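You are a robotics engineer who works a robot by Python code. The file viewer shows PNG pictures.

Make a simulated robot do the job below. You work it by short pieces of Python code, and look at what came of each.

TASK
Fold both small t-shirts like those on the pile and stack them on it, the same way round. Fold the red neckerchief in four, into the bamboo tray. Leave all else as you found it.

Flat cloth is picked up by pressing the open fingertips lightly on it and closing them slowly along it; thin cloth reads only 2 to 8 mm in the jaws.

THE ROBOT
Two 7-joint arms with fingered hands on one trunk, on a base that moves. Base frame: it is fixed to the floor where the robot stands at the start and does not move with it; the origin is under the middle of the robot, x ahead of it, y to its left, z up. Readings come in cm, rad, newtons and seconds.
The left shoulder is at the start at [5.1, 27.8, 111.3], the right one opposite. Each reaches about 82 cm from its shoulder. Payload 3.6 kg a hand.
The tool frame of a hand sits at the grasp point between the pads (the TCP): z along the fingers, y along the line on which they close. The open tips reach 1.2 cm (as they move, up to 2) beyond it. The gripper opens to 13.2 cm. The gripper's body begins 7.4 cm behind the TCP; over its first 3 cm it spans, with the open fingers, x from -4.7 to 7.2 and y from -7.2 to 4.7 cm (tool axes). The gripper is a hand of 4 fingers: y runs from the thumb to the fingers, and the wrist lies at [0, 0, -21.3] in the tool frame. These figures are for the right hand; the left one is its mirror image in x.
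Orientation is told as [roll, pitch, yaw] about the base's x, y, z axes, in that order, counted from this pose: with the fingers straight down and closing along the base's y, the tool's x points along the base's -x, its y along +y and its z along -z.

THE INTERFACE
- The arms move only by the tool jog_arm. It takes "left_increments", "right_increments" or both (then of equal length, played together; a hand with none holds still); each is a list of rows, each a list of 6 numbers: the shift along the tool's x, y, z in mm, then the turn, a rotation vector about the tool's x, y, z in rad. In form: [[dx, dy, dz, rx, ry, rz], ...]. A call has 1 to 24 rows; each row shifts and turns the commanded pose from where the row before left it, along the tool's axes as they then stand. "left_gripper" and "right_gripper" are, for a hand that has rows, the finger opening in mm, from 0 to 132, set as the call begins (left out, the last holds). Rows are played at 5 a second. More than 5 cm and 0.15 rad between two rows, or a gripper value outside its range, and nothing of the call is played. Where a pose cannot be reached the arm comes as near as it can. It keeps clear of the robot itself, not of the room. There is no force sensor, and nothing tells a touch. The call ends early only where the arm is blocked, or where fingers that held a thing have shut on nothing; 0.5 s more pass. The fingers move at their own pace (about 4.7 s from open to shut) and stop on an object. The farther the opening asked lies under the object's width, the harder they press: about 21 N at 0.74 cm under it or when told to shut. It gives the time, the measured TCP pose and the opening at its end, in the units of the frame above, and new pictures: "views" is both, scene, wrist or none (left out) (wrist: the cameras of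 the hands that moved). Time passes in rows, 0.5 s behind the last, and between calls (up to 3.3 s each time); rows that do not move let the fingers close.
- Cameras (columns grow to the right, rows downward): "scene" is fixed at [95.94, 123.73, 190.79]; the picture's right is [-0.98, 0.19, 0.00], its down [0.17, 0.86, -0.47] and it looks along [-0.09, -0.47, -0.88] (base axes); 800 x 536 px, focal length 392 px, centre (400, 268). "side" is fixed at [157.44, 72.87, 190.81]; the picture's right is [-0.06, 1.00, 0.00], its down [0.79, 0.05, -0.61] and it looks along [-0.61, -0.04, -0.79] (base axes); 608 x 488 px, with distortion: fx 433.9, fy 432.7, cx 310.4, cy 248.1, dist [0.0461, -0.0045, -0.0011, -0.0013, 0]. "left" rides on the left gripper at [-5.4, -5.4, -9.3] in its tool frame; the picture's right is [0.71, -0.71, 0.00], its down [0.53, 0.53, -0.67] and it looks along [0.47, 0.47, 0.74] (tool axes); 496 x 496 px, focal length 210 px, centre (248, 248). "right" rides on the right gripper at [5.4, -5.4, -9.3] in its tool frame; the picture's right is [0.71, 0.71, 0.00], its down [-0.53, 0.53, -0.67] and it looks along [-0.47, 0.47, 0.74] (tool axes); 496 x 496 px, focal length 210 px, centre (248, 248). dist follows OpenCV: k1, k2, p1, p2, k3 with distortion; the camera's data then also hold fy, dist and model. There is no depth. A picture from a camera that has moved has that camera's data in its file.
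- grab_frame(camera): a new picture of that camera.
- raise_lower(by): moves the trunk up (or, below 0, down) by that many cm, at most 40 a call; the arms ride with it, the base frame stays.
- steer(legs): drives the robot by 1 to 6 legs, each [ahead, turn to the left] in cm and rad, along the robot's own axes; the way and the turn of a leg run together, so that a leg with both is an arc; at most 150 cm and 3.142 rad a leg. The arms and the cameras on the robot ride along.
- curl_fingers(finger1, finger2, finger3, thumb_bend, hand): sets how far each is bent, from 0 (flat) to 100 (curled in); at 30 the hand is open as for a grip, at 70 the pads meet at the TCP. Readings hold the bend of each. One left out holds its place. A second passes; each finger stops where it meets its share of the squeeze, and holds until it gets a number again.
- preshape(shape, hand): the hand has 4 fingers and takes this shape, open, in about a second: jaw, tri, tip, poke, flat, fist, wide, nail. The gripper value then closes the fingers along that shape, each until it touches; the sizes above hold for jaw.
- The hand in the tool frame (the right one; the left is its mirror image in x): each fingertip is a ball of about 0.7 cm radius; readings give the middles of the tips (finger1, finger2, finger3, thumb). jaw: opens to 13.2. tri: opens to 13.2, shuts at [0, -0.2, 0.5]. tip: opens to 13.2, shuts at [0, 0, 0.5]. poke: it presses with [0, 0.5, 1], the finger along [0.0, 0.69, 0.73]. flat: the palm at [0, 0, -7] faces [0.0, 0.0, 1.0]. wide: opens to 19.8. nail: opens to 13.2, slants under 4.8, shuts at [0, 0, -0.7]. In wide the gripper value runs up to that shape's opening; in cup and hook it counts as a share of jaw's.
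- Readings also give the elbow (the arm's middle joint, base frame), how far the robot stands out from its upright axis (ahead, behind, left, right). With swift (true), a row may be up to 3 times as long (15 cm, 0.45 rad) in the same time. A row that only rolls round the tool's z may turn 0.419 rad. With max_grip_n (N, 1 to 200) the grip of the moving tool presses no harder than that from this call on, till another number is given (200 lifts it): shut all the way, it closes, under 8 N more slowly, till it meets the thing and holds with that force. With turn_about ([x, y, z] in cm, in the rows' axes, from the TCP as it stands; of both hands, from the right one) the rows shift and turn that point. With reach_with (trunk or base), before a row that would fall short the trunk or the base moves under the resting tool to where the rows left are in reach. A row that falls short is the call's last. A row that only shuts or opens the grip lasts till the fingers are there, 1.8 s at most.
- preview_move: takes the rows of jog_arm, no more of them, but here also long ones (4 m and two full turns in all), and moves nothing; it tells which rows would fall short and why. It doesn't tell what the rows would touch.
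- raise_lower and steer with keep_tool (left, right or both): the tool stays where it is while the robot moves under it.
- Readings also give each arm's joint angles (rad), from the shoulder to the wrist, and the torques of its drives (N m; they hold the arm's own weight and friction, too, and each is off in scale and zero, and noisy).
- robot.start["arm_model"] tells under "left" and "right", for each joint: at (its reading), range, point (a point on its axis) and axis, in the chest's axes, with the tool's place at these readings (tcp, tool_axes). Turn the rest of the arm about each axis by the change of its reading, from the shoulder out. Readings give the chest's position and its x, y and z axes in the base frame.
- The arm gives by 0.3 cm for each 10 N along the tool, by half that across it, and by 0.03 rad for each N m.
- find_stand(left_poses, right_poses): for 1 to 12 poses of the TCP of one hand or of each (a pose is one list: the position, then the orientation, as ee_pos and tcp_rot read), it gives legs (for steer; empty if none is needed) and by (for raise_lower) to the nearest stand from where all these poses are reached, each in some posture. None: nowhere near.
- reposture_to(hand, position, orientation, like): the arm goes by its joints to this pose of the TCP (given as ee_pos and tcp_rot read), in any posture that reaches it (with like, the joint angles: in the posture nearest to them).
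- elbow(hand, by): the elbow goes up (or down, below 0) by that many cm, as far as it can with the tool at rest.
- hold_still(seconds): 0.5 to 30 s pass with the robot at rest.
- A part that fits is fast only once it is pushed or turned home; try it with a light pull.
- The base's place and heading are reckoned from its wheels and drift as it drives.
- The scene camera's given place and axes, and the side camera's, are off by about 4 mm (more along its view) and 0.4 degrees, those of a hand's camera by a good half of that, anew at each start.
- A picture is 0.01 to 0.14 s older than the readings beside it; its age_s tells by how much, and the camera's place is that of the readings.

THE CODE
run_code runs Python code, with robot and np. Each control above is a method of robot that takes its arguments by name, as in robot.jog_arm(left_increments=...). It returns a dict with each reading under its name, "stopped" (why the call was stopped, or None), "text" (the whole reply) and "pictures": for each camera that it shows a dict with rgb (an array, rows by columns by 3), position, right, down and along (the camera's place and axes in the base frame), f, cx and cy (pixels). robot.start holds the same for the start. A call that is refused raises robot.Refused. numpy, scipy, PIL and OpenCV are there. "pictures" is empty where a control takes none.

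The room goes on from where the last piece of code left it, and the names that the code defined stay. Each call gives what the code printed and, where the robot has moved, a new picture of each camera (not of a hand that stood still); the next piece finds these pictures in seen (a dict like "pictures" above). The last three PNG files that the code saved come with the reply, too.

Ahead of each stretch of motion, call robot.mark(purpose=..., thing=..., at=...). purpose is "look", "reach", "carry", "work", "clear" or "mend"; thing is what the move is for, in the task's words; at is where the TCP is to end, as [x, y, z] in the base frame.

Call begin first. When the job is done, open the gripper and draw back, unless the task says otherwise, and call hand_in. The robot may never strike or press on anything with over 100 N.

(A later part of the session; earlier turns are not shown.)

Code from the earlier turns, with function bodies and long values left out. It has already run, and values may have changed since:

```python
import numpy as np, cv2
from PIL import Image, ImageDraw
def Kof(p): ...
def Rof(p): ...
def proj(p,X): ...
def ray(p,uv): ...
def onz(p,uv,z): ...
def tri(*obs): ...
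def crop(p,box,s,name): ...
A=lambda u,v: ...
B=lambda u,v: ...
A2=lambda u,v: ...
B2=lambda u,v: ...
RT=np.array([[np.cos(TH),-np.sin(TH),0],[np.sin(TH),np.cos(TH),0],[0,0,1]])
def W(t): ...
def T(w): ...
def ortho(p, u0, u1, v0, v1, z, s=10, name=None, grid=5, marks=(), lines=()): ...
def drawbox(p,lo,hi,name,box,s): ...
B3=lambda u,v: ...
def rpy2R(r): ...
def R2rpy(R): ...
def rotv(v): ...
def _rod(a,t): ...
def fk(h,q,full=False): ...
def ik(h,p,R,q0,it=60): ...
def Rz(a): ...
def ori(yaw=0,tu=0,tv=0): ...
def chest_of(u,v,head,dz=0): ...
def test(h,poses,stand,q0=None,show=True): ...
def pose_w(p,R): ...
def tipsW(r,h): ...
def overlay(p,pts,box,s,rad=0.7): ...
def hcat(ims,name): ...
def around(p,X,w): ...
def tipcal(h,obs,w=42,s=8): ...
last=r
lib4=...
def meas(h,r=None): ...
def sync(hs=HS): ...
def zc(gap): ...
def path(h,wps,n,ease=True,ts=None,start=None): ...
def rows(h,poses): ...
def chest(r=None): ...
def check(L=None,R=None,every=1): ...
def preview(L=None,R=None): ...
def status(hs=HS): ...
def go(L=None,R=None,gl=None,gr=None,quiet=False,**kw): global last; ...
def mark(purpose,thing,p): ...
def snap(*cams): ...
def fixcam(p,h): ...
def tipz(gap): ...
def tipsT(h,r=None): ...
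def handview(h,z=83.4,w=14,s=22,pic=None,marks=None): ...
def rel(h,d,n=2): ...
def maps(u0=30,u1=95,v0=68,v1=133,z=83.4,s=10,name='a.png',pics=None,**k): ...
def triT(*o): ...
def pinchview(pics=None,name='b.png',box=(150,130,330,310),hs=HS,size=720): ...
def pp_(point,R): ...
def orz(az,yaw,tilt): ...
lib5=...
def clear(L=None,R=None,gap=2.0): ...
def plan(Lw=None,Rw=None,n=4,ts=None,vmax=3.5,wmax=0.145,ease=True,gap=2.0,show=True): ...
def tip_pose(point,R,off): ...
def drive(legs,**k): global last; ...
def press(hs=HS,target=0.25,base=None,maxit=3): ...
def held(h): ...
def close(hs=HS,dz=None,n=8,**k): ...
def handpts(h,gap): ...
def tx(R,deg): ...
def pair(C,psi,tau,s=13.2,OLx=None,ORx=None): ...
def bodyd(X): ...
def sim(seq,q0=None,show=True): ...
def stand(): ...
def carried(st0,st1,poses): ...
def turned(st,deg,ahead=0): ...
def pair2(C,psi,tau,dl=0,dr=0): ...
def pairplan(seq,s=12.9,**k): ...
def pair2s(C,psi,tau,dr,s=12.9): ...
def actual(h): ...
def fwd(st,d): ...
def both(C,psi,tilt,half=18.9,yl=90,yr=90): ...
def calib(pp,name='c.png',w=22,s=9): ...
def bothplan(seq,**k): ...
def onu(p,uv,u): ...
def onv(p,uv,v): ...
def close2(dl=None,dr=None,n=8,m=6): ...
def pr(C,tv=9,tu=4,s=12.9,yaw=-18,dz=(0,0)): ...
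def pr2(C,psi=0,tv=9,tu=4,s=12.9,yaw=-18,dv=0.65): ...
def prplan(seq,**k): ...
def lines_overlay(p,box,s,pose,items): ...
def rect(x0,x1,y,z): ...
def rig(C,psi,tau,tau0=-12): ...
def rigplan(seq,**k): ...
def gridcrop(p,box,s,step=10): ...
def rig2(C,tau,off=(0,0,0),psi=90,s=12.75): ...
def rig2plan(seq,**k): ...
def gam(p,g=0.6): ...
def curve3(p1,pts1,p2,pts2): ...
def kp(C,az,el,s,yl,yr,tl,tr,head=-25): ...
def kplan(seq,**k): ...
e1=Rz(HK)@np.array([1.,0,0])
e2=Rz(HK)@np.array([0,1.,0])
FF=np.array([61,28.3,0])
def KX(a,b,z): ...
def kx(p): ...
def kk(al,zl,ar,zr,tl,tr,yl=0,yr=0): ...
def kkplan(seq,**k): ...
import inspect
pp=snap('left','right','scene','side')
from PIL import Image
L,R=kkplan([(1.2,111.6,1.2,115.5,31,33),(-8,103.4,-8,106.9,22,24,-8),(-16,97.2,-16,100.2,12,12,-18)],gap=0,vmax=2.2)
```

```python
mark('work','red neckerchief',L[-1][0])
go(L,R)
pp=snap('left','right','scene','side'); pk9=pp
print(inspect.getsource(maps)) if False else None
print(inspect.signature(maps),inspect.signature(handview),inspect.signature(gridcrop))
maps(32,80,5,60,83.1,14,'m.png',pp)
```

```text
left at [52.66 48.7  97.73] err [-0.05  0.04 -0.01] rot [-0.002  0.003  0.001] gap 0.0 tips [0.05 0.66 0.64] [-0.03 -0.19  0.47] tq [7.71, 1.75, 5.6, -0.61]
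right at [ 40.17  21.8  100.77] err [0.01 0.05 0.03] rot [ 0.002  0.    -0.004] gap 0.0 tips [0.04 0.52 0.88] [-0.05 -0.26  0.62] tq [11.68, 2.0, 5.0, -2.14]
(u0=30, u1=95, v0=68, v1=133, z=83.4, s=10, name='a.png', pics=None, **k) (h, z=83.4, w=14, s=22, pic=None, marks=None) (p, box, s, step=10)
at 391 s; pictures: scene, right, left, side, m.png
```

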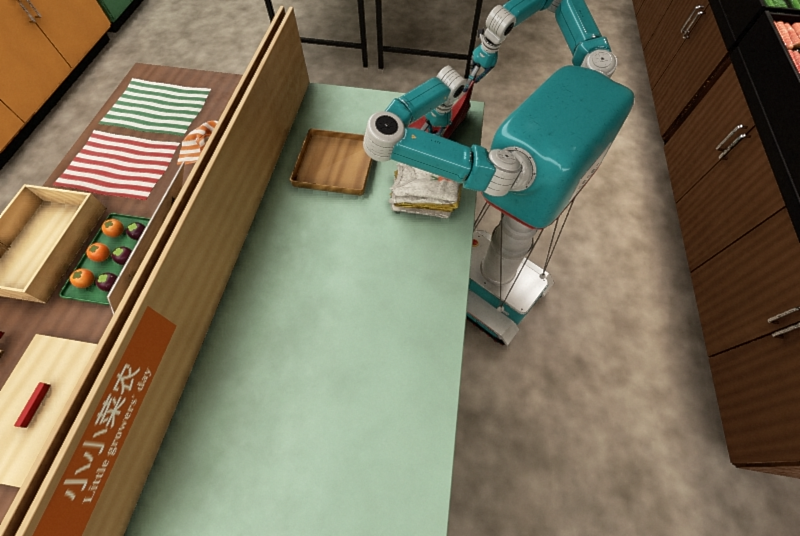

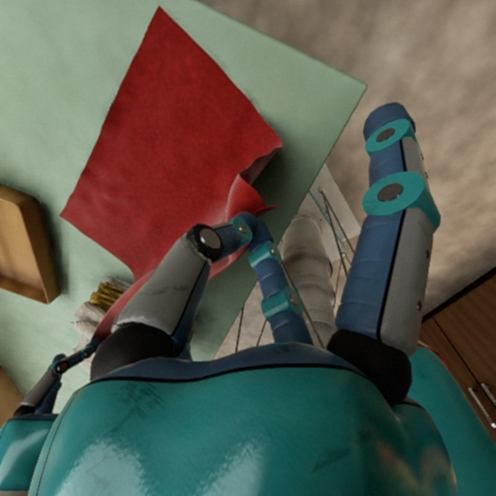

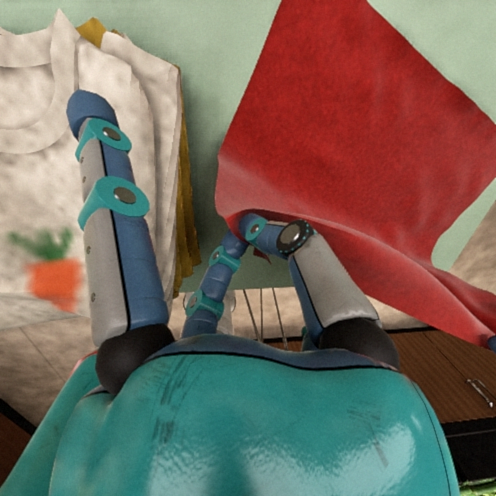

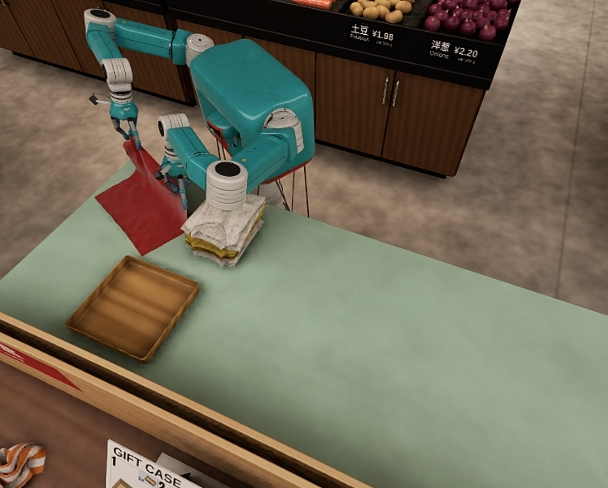

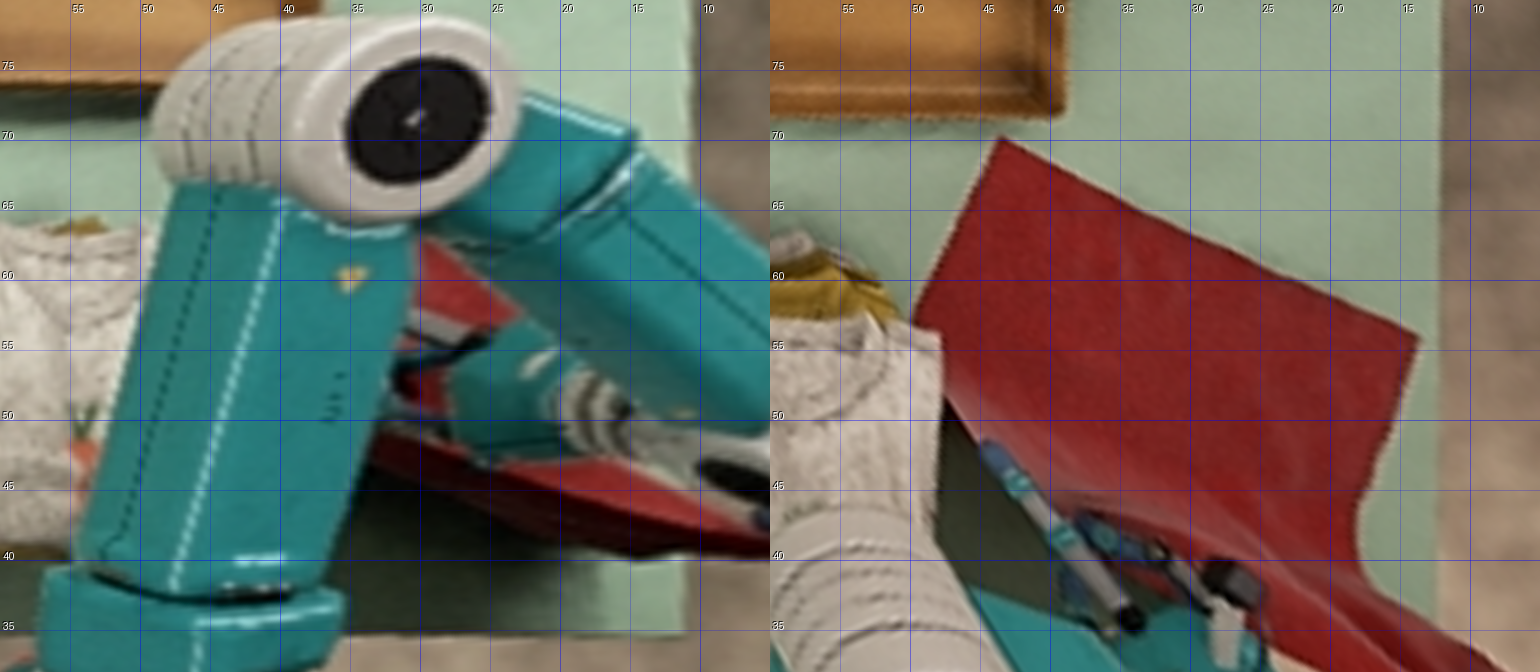

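```python
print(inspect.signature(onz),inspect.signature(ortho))
pr_=fixcam(pp['right'],'right'); pl=fixcam(pp['left'],'left')
def gz(p,uv,z): 
    return T(onz(p,uv,z))
for nm,uv in (('D',(160,6)),('C',(61,215)),('e',(200,52)),('e',(250,110)),('e',(275,137))):
    X=gz(pr_,uv,83.2); print(nm,X.round(1),kx(X))
for nm,uv in (('e',(281,0)),('e',(250,80)),('e',(225,140)),('b',(370,0)),('b',(495,125))):
    X=gz(pl,uv,83.0); print(nm,X.round(1),kx(X))
hcat([ortho(pl,32,80,5,60,83.0,14),ortho(pr_,32,80,5,60,83.2,14)],'o.png')
hcat([gridcrop(pp['left'],(180,130,496,380),3,20),gridcrop(pp['right'],(60,100,330,380),3,20)],'g.png')
hcat([gridcrop(pp['side'],(85,120,215,265),7,10)],'g2.png')
```

```text
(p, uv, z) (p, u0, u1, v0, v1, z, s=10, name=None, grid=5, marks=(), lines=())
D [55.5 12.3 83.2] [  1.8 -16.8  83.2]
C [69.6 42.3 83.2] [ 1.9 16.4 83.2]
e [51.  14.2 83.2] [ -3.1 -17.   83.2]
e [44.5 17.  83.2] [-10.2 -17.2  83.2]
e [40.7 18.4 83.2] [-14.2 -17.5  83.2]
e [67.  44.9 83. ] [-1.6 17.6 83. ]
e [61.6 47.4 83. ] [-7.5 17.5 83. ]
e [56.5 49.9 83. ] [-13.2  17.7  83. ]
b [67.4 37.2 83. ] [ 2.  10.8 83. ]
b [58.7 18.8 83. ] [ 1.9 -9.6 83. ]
at 391 s; pictures: o.png, g.png, g2.png
```

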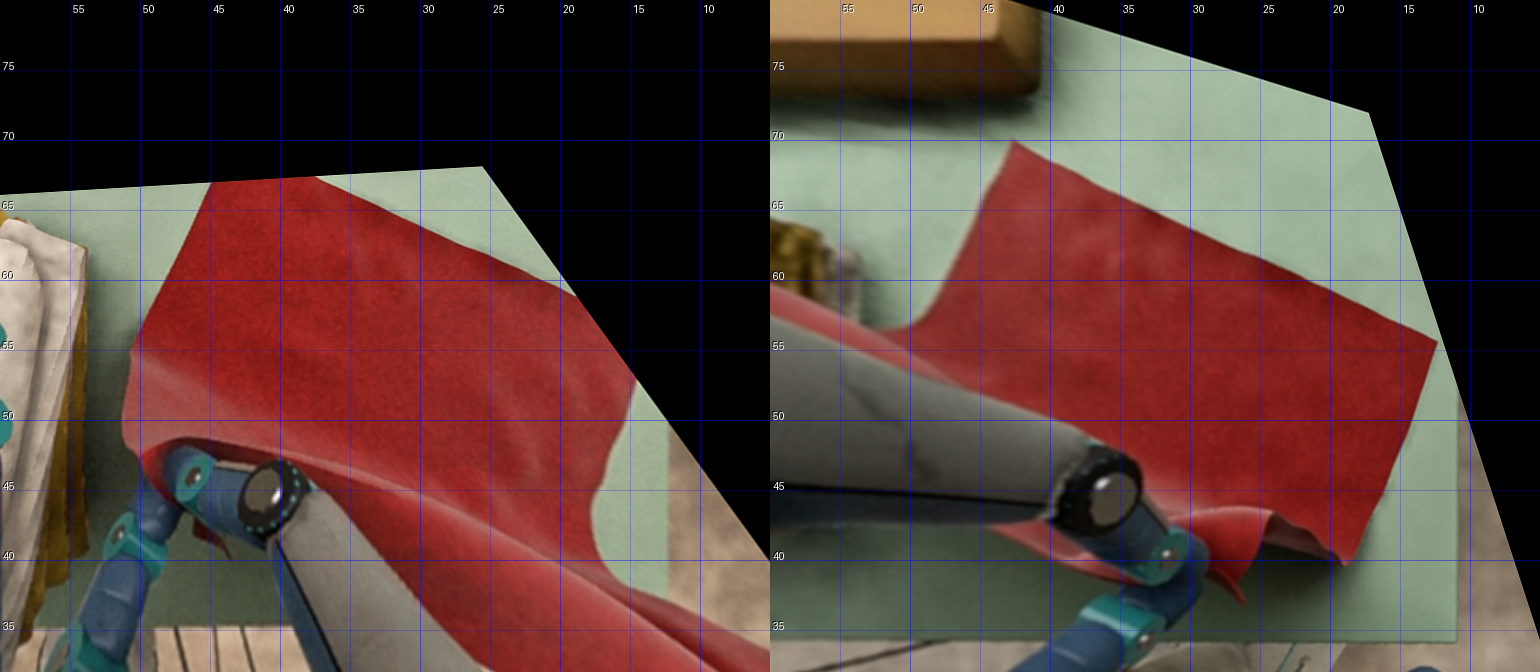

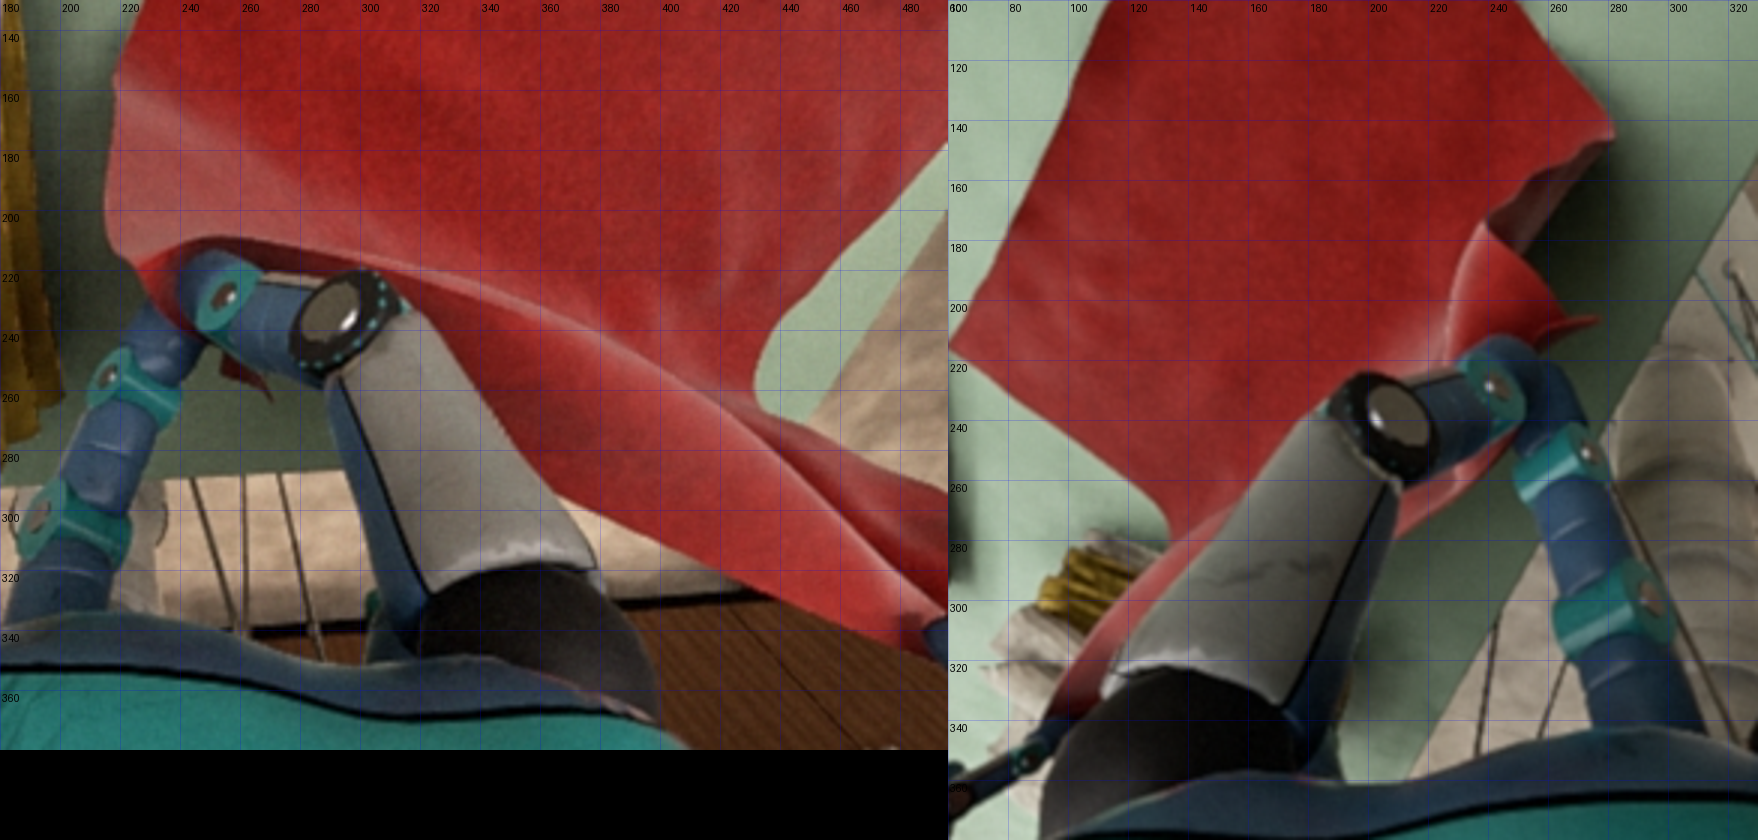

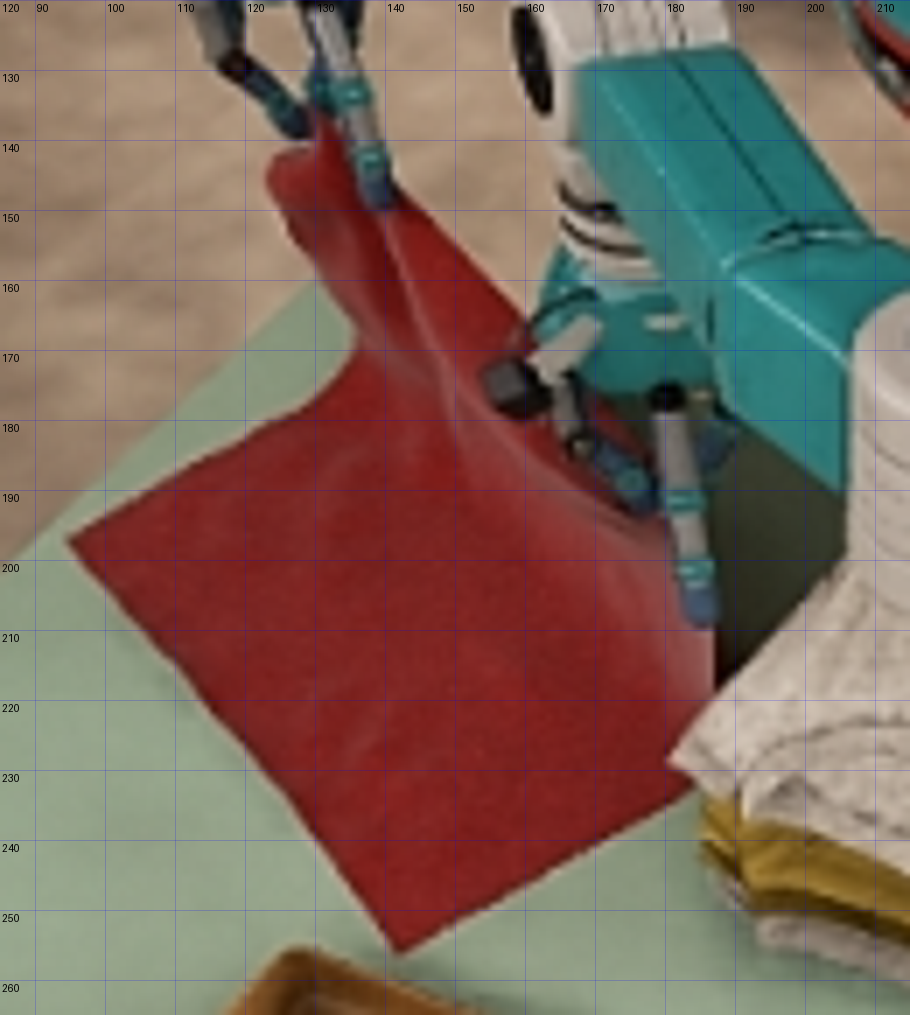

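```python
L,R=kkplan([(-13,94.6,-11.6,97.4,5,5,-22),(-8.3,90.6,-5.4,92.2,-5,-3,-15),(-5.2,86.2,-1.6,86.4,-12,-8,-3)],gap=0,vmax=2.0)
t=robot.preview_move(left_increments=rows('left',L),right_increments=rows('right',R)); print(t['text'][:200])
```

```text
rows 13
left ik err max 0.02 qmin [ 1.47  0.75 -1.38  1.48 -1.53  1.5   1.05] qmax [ 1.67  0.97 -1.28  2.24 -1.37  1.53  1.41] step 1.6 cm 0.060 rad
right ik err max 0.00 qmin [ 1.53  0.55 -1.39  1.1   1.67 -1.55 -2.41] qmax [ 1.7   1.01 -1.24  2.11  1.71 -1.52 -1.78] step 2.0 cm 0.038 rad
left tips>table 2.62  rest>table 2.81 (row 12 pt 7) pile -0.7 tray 3.9
right tips>table 2.61  rest>table 2.85 (row 12 pt 6) pile 23.4 tray 20.7
hands apart 9.8 (np.int64(12), np.int64(4), np.int64(5))
every row is in reach
left fingertips at the last pose, as now bent (base frame): [[79.3, 26.6, 86.1], [72.6, 21.6, 85.8], [66.9, 15.5, 86.3], [73.1, 21.0, 85.7]]
right fingertips at the last pose, as
at 391 s; pictures: scene, side
```

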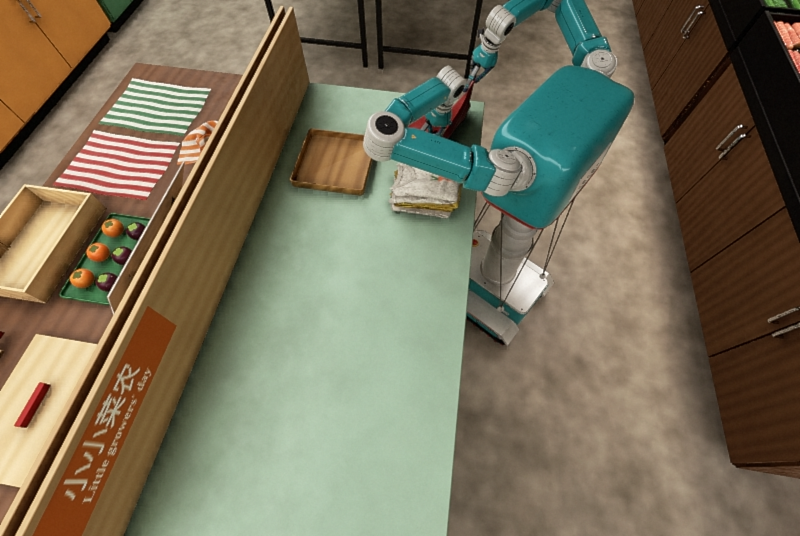

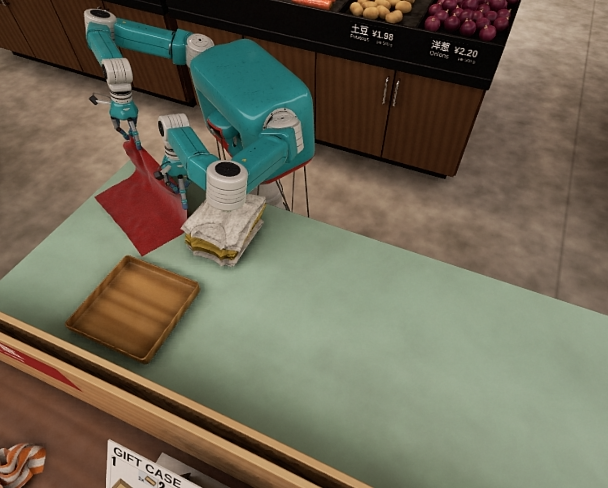

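```python
ft=np.array(last['left_fingertips']); print(ft)
for p,Rm in L:
    X=p+ft@Rm.T if abs(ft).max()<15 else None
    print(X[0].round(1),X[2].round(1))
hcat([ortho(pl,38,70,42,66,z,16) for z in (85,89,93)],'o.png')
```

```text
[[-8.28  0.    0.08]
 [ 0.05  0.66  0.64]
 [ 8.28 -0.03  0.06]
 [-0.03 -0.19  0.47]]
[58.9 54.4 97.7] [47.6 42.4 96.7]
[59.7 54.  97. ] [48.2 42.2 96.1]
[60.7 53.5 96.1] [48.9 41.9 95.4]
[61.7 52.9 95.1] [49.7 41.6 94.7]
[62.6 52.6 94.1] [50.9 40.9 93.8]
[63.6 52.3 93. ] [52.3 40.2 93. ]
[64.5 51.9 91.9] [53.5 39.5 92.1]
[65.2 51.7 90.8] [54.7 38.9 91.1]
[65.7 51.6 89.7] [55.8 38.3 90.1]
[66.  51.5 88.8] [56.8 37.7 89.1]
[66.3 51.4 87.9] [57.7 37.3 88.2]
[66.5 51.4 87.1] [58.4 36.9 87.4]
[66.6 51.3 86.6] [58.8 36.7 86.8]
at 391 s; pictures: o.png
```

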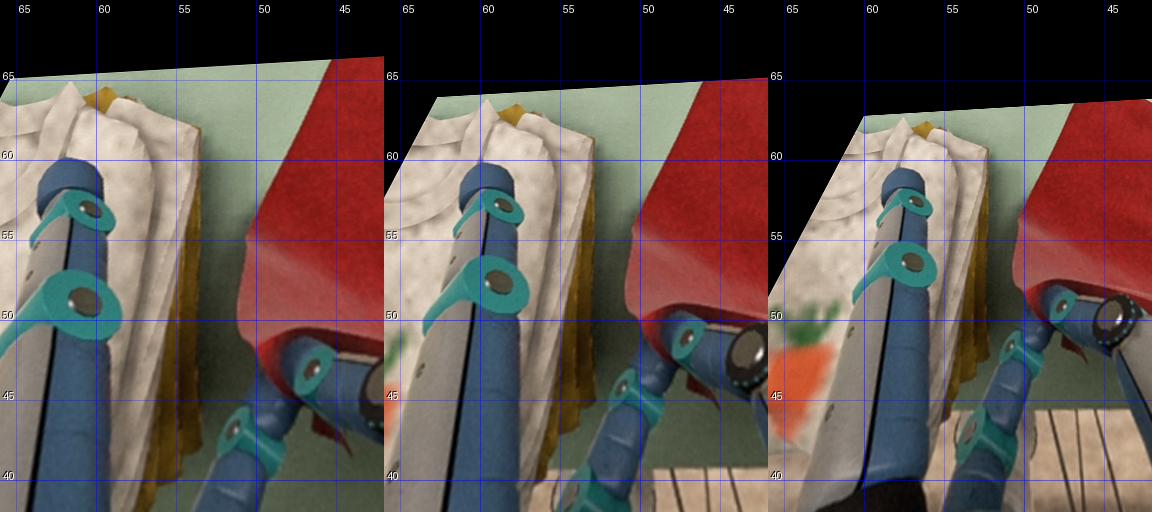

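```python
mark('work','red neckerchief',L[-1][0])
go(L,R)
pp=snap('left','right','scene','side'); pk10=pp
pr_=fixcam(pp['right'],'right'); pl=fixcam(pp['left'],'left')
def korth(p,z,a0=-22,a1=8,b0=-22,b1=22,s=20,g=1.0):
    aa=np.linspace(a1,a0,int((a1-a0)*s),endpoint=False); bb=np.linspace(b1,b0,int((b1-b0)*s),endpoint=False)
    A__,B__=np.meshgrid(aa,bb,indexing='ij')
    X=FF+A__[...,None]*e1+B__[...,None]*e2+np.array([0,0,z])
    Xw=X.reshape(-1,3)@RT.T
    uv=proj(p,Xw).reshape(len(aa),len(bb),2).astype(np.float32)
    d=((Xw-np.array(p['position']))@np.array(p['along'])).reshape(len(aa),len(bb)); uv[d<0.5]=-100
    rgb=p['rgb'] if g==1 else (255*(p['rgb']/255.)**g).astype(np.uint8)
    im=Image.fromarray(cv2.remap(rgb,uv[...,0],uv[...,1],cv2.INTER_CUBIC)); dr=ImageDraw.Draw(im,'RGBA')
    for a in range(int(np.ceil(a0/5)*5),int(a1)+1,5):
        y=(a1-a)*s; dr.line([(0,y),(im.width,y)],fill=(0,0,255,110)); dr.text((2,y+1),str(a),fill='white')
    for b in range(int(np.ceil(b0/5)*5),int(b1)+1,5):
        x=(b1-b)*s; dr.line([(x,0),(x,im.height)],fill=(0,0,255,110)); dr.text((x+2,1),str(b),fill='white')
    return im
print(np.allclose(W(np.array([1.,2,3])),RT@np.array([1.,2,3])))
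hcat([korth(pl,83.2),korth(pr_,83.4)],'o.png')
hcat([korth(pp['side'],83.3),gridcrop(pp['side'],(85,140,215,265),5,10)],'g2.png')
```

```text
left at [62.65 44.01 86.71] err [-0.05  0.02 -0.03] rot [-0.002 -0.001 -0.001] gap 0.0 tips [0.05 0.66 0.64] [-0.03 -0.19  0.47] tq [10.58, 3.11, 6.42, 0.5]
right at [53.38 15.56 86.92] err [-0.01 -0.01 -0.02] rot [-0.006 -0.004  0.002] gap 0.0 tips [0.04 0.52 0.88] [-0.05 -0.26  0.62] tq [17.03, 3.89, 4.66, -0.76]
True
at 394 s; pictures: scene, right, left, side, o.png, g2.png
```

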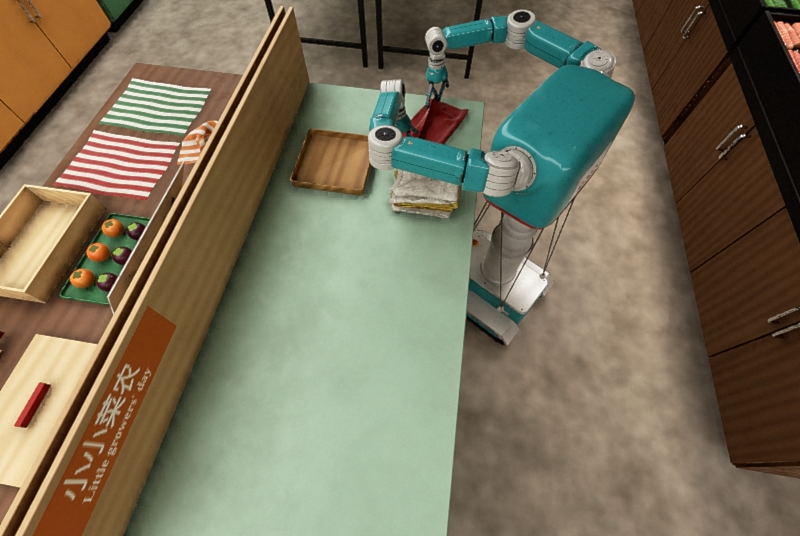

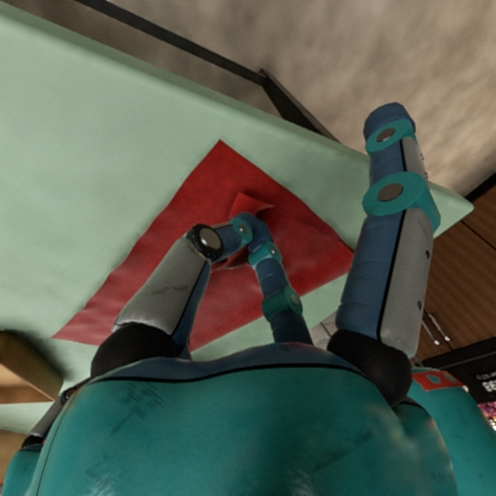

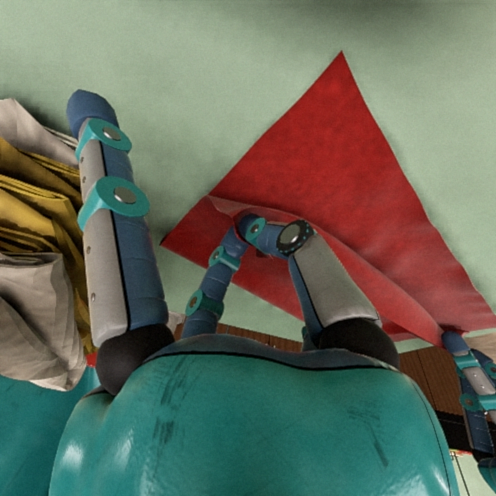

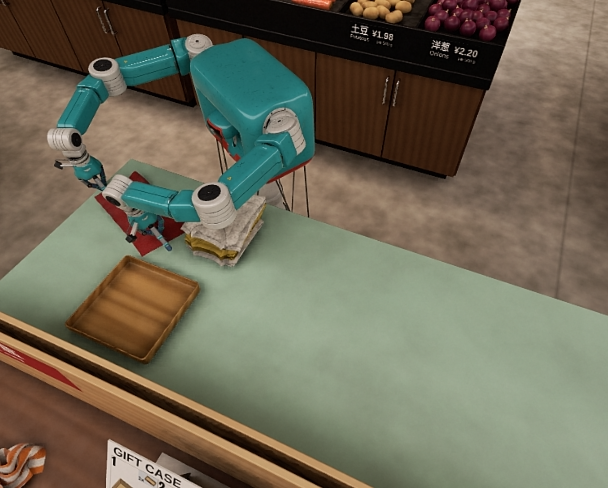

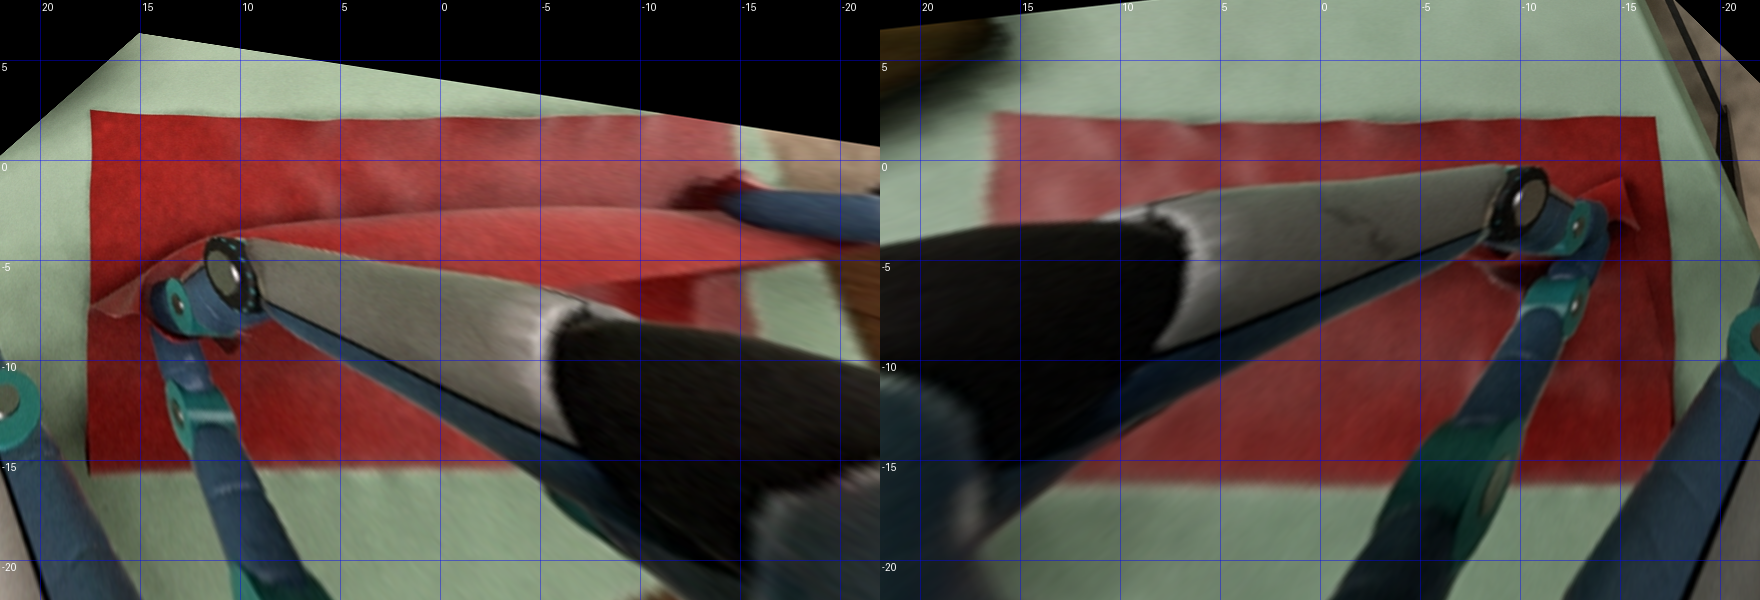

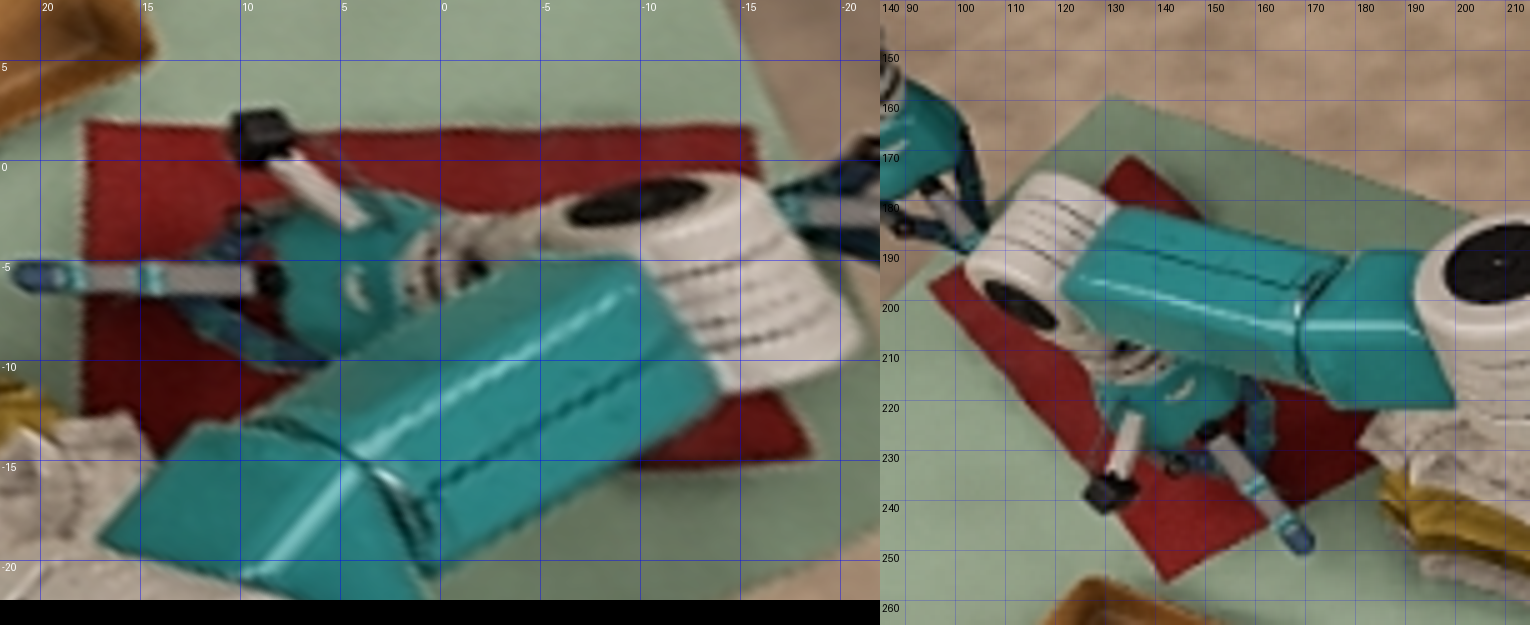

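```python
hcat([gridcrop(dict(pp['left'],rgb=(255*(pp['left']['rgb']/255.)**0.7).astype(np.uint8)),(150,160,340,300),5,10),gridcrop(dict(pp['right'],rgb=(255*(pp['right']['rgb']/255.)**0.7).astype(np.uint8)),(190,130,370,300),5,10)],'g.png')
hcat([korth(pp['scene'],83.3),gridcrop(pp['scene'],(395,80,480,160),8,10)],'g2.png')
for c in ('scene','side'): print(c,kx(T(pp[c]['position'])))
print(kx(T(pl['position'])),kx(T(pr_['position'])))
```

```text
scene [-63.5 103.8 190.8]
side [ 15.9 111.6 190.8]
[ 2.3 20.  94.6] [  5.  -20.1  95.5]
at 394 s; pictures: g.png, g2.png
```

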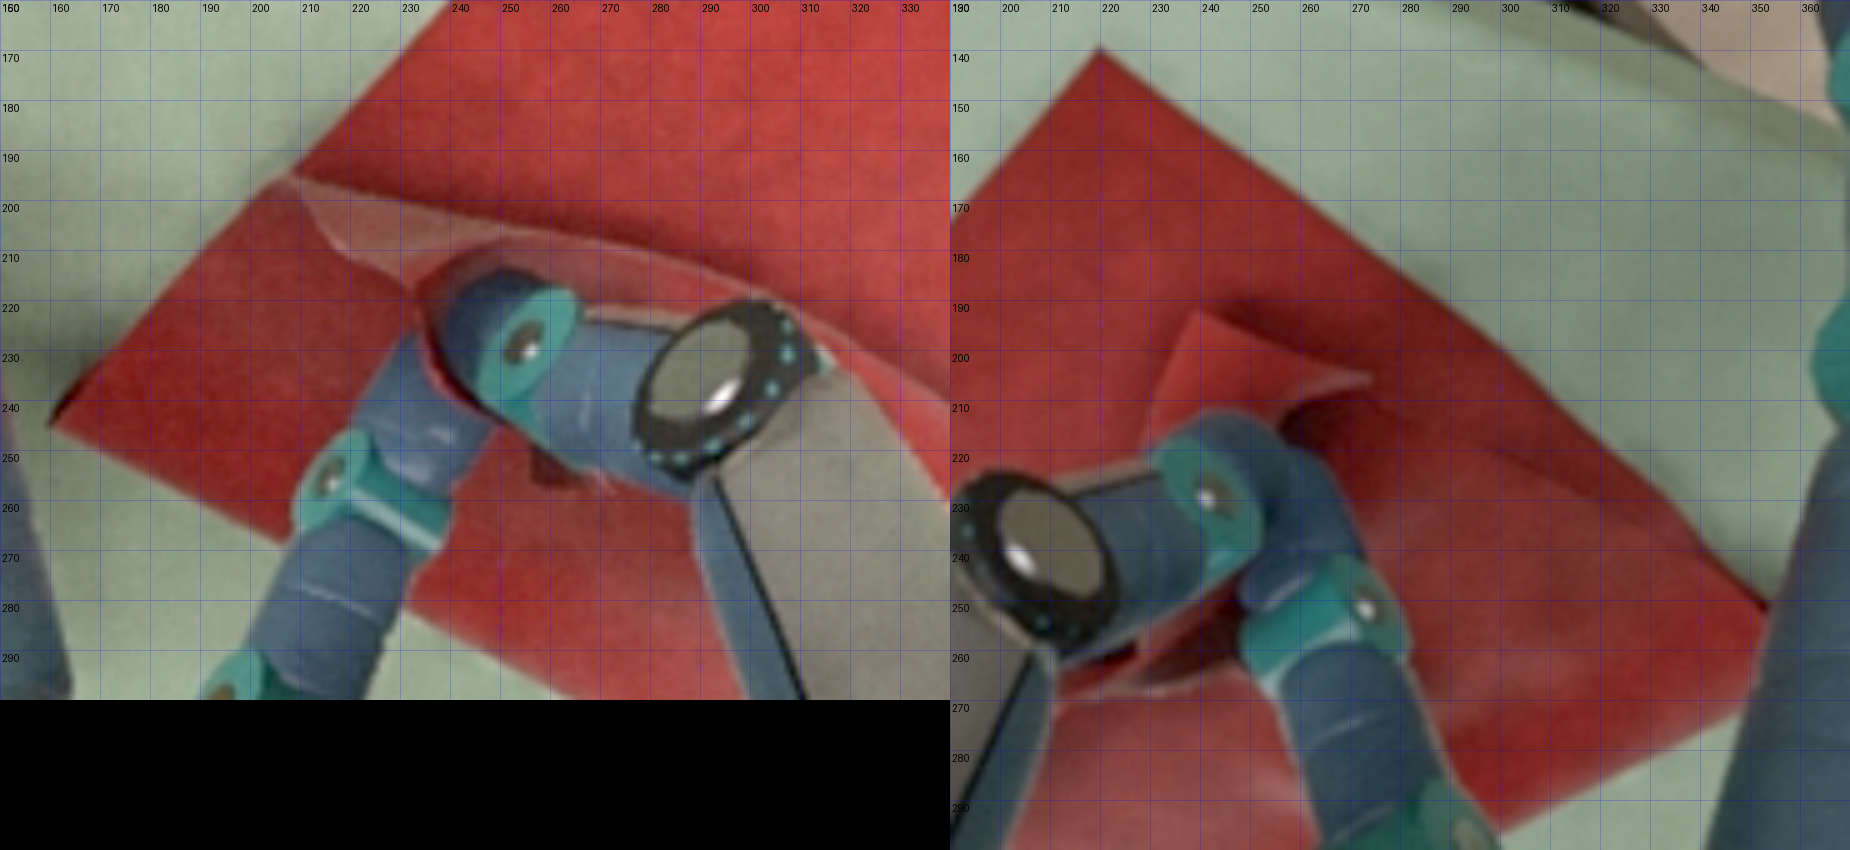

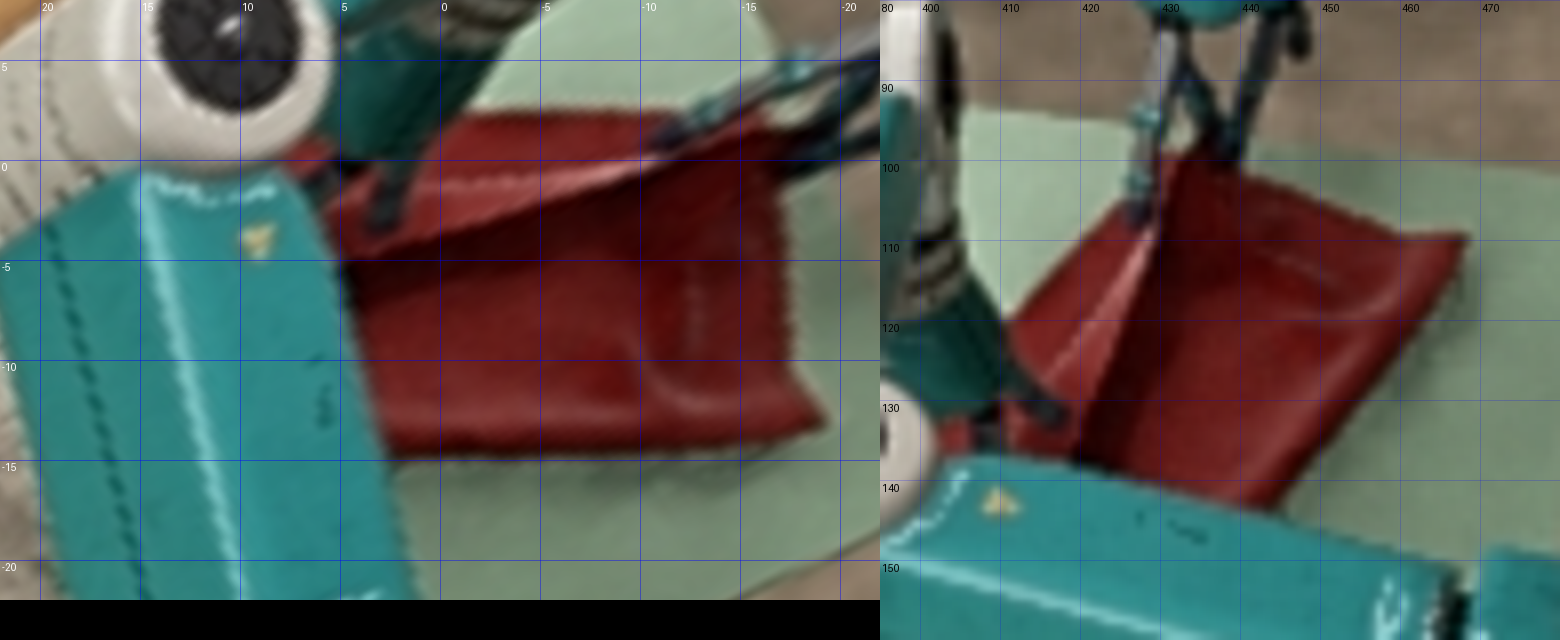

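```python
L,R=kkplan([(-2.4,85.5,1.2,85.5,-14,-9,0)],gap=0,vmax=1.2)
mark('work','red neckerchief',L[-1][0])
go(L,R)
pp=snap('left','right','scene','side'); pk11=pp
pr_=fixcam(pp['right'],'right'); pl=fixcam(pp['left'],'left')
hcat([korth(pl,83.2),korth(pr_,83.4)],'o.png')
hcat([korth(pp['side'],83.3),korth(pp['scene'],83.3)],'g2.png')
```

```text
rows 4
left ik err max 0.00 qmin [ 1.46  0.67 -1.38  1.27 -1.37  1.53  0.98] qmax [ 1.46  0.74 -1.37  1.44 -1.36  1.56  1.04] step 0.9 cm 0.019 rad
right ik err max 0.00 qmin [ 1.52  0.42 -1.38  0.81  1.7  -1.58 -2.57] qmax [ 1.53  0.52 -1.37  1.05  1.7  -1.56 -2.44] step 0.9 cm 0.005 rad
left tips>table 1.89  rest>table 2.19 (row 3 pt 6) pile 2.9 tray 1.8
right tips>table 1.70  rest>table 1.95 (row 3 pt 6) pile 28.8 tray 20.0
hands apart 9.7 (np.int64(3), np.int64(4), np.int64(5))
left at [65.26 42.86 86.04] err [-0.    0.06  0.01] rot [-0.004 -0.002 -0.003] gap 0.0 tips [0.05 0.66 0.64] [-0.03 -0.19  0.47] tq [11.88, 2.92, 5.98, 0.6]
right at [55.9  14.43 86.1 ] err [-0.03  0.05  0.06] rot [-0.    -0.005  0.   ] gap 0.0 tips [0.04 0.52 0.88] [-0.05 -0.26  0.62] tq [17.25, 4.12, 3.87, -0.95]
at 396 s; pictures: scene, right, left, side, o.png, g2.png
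```

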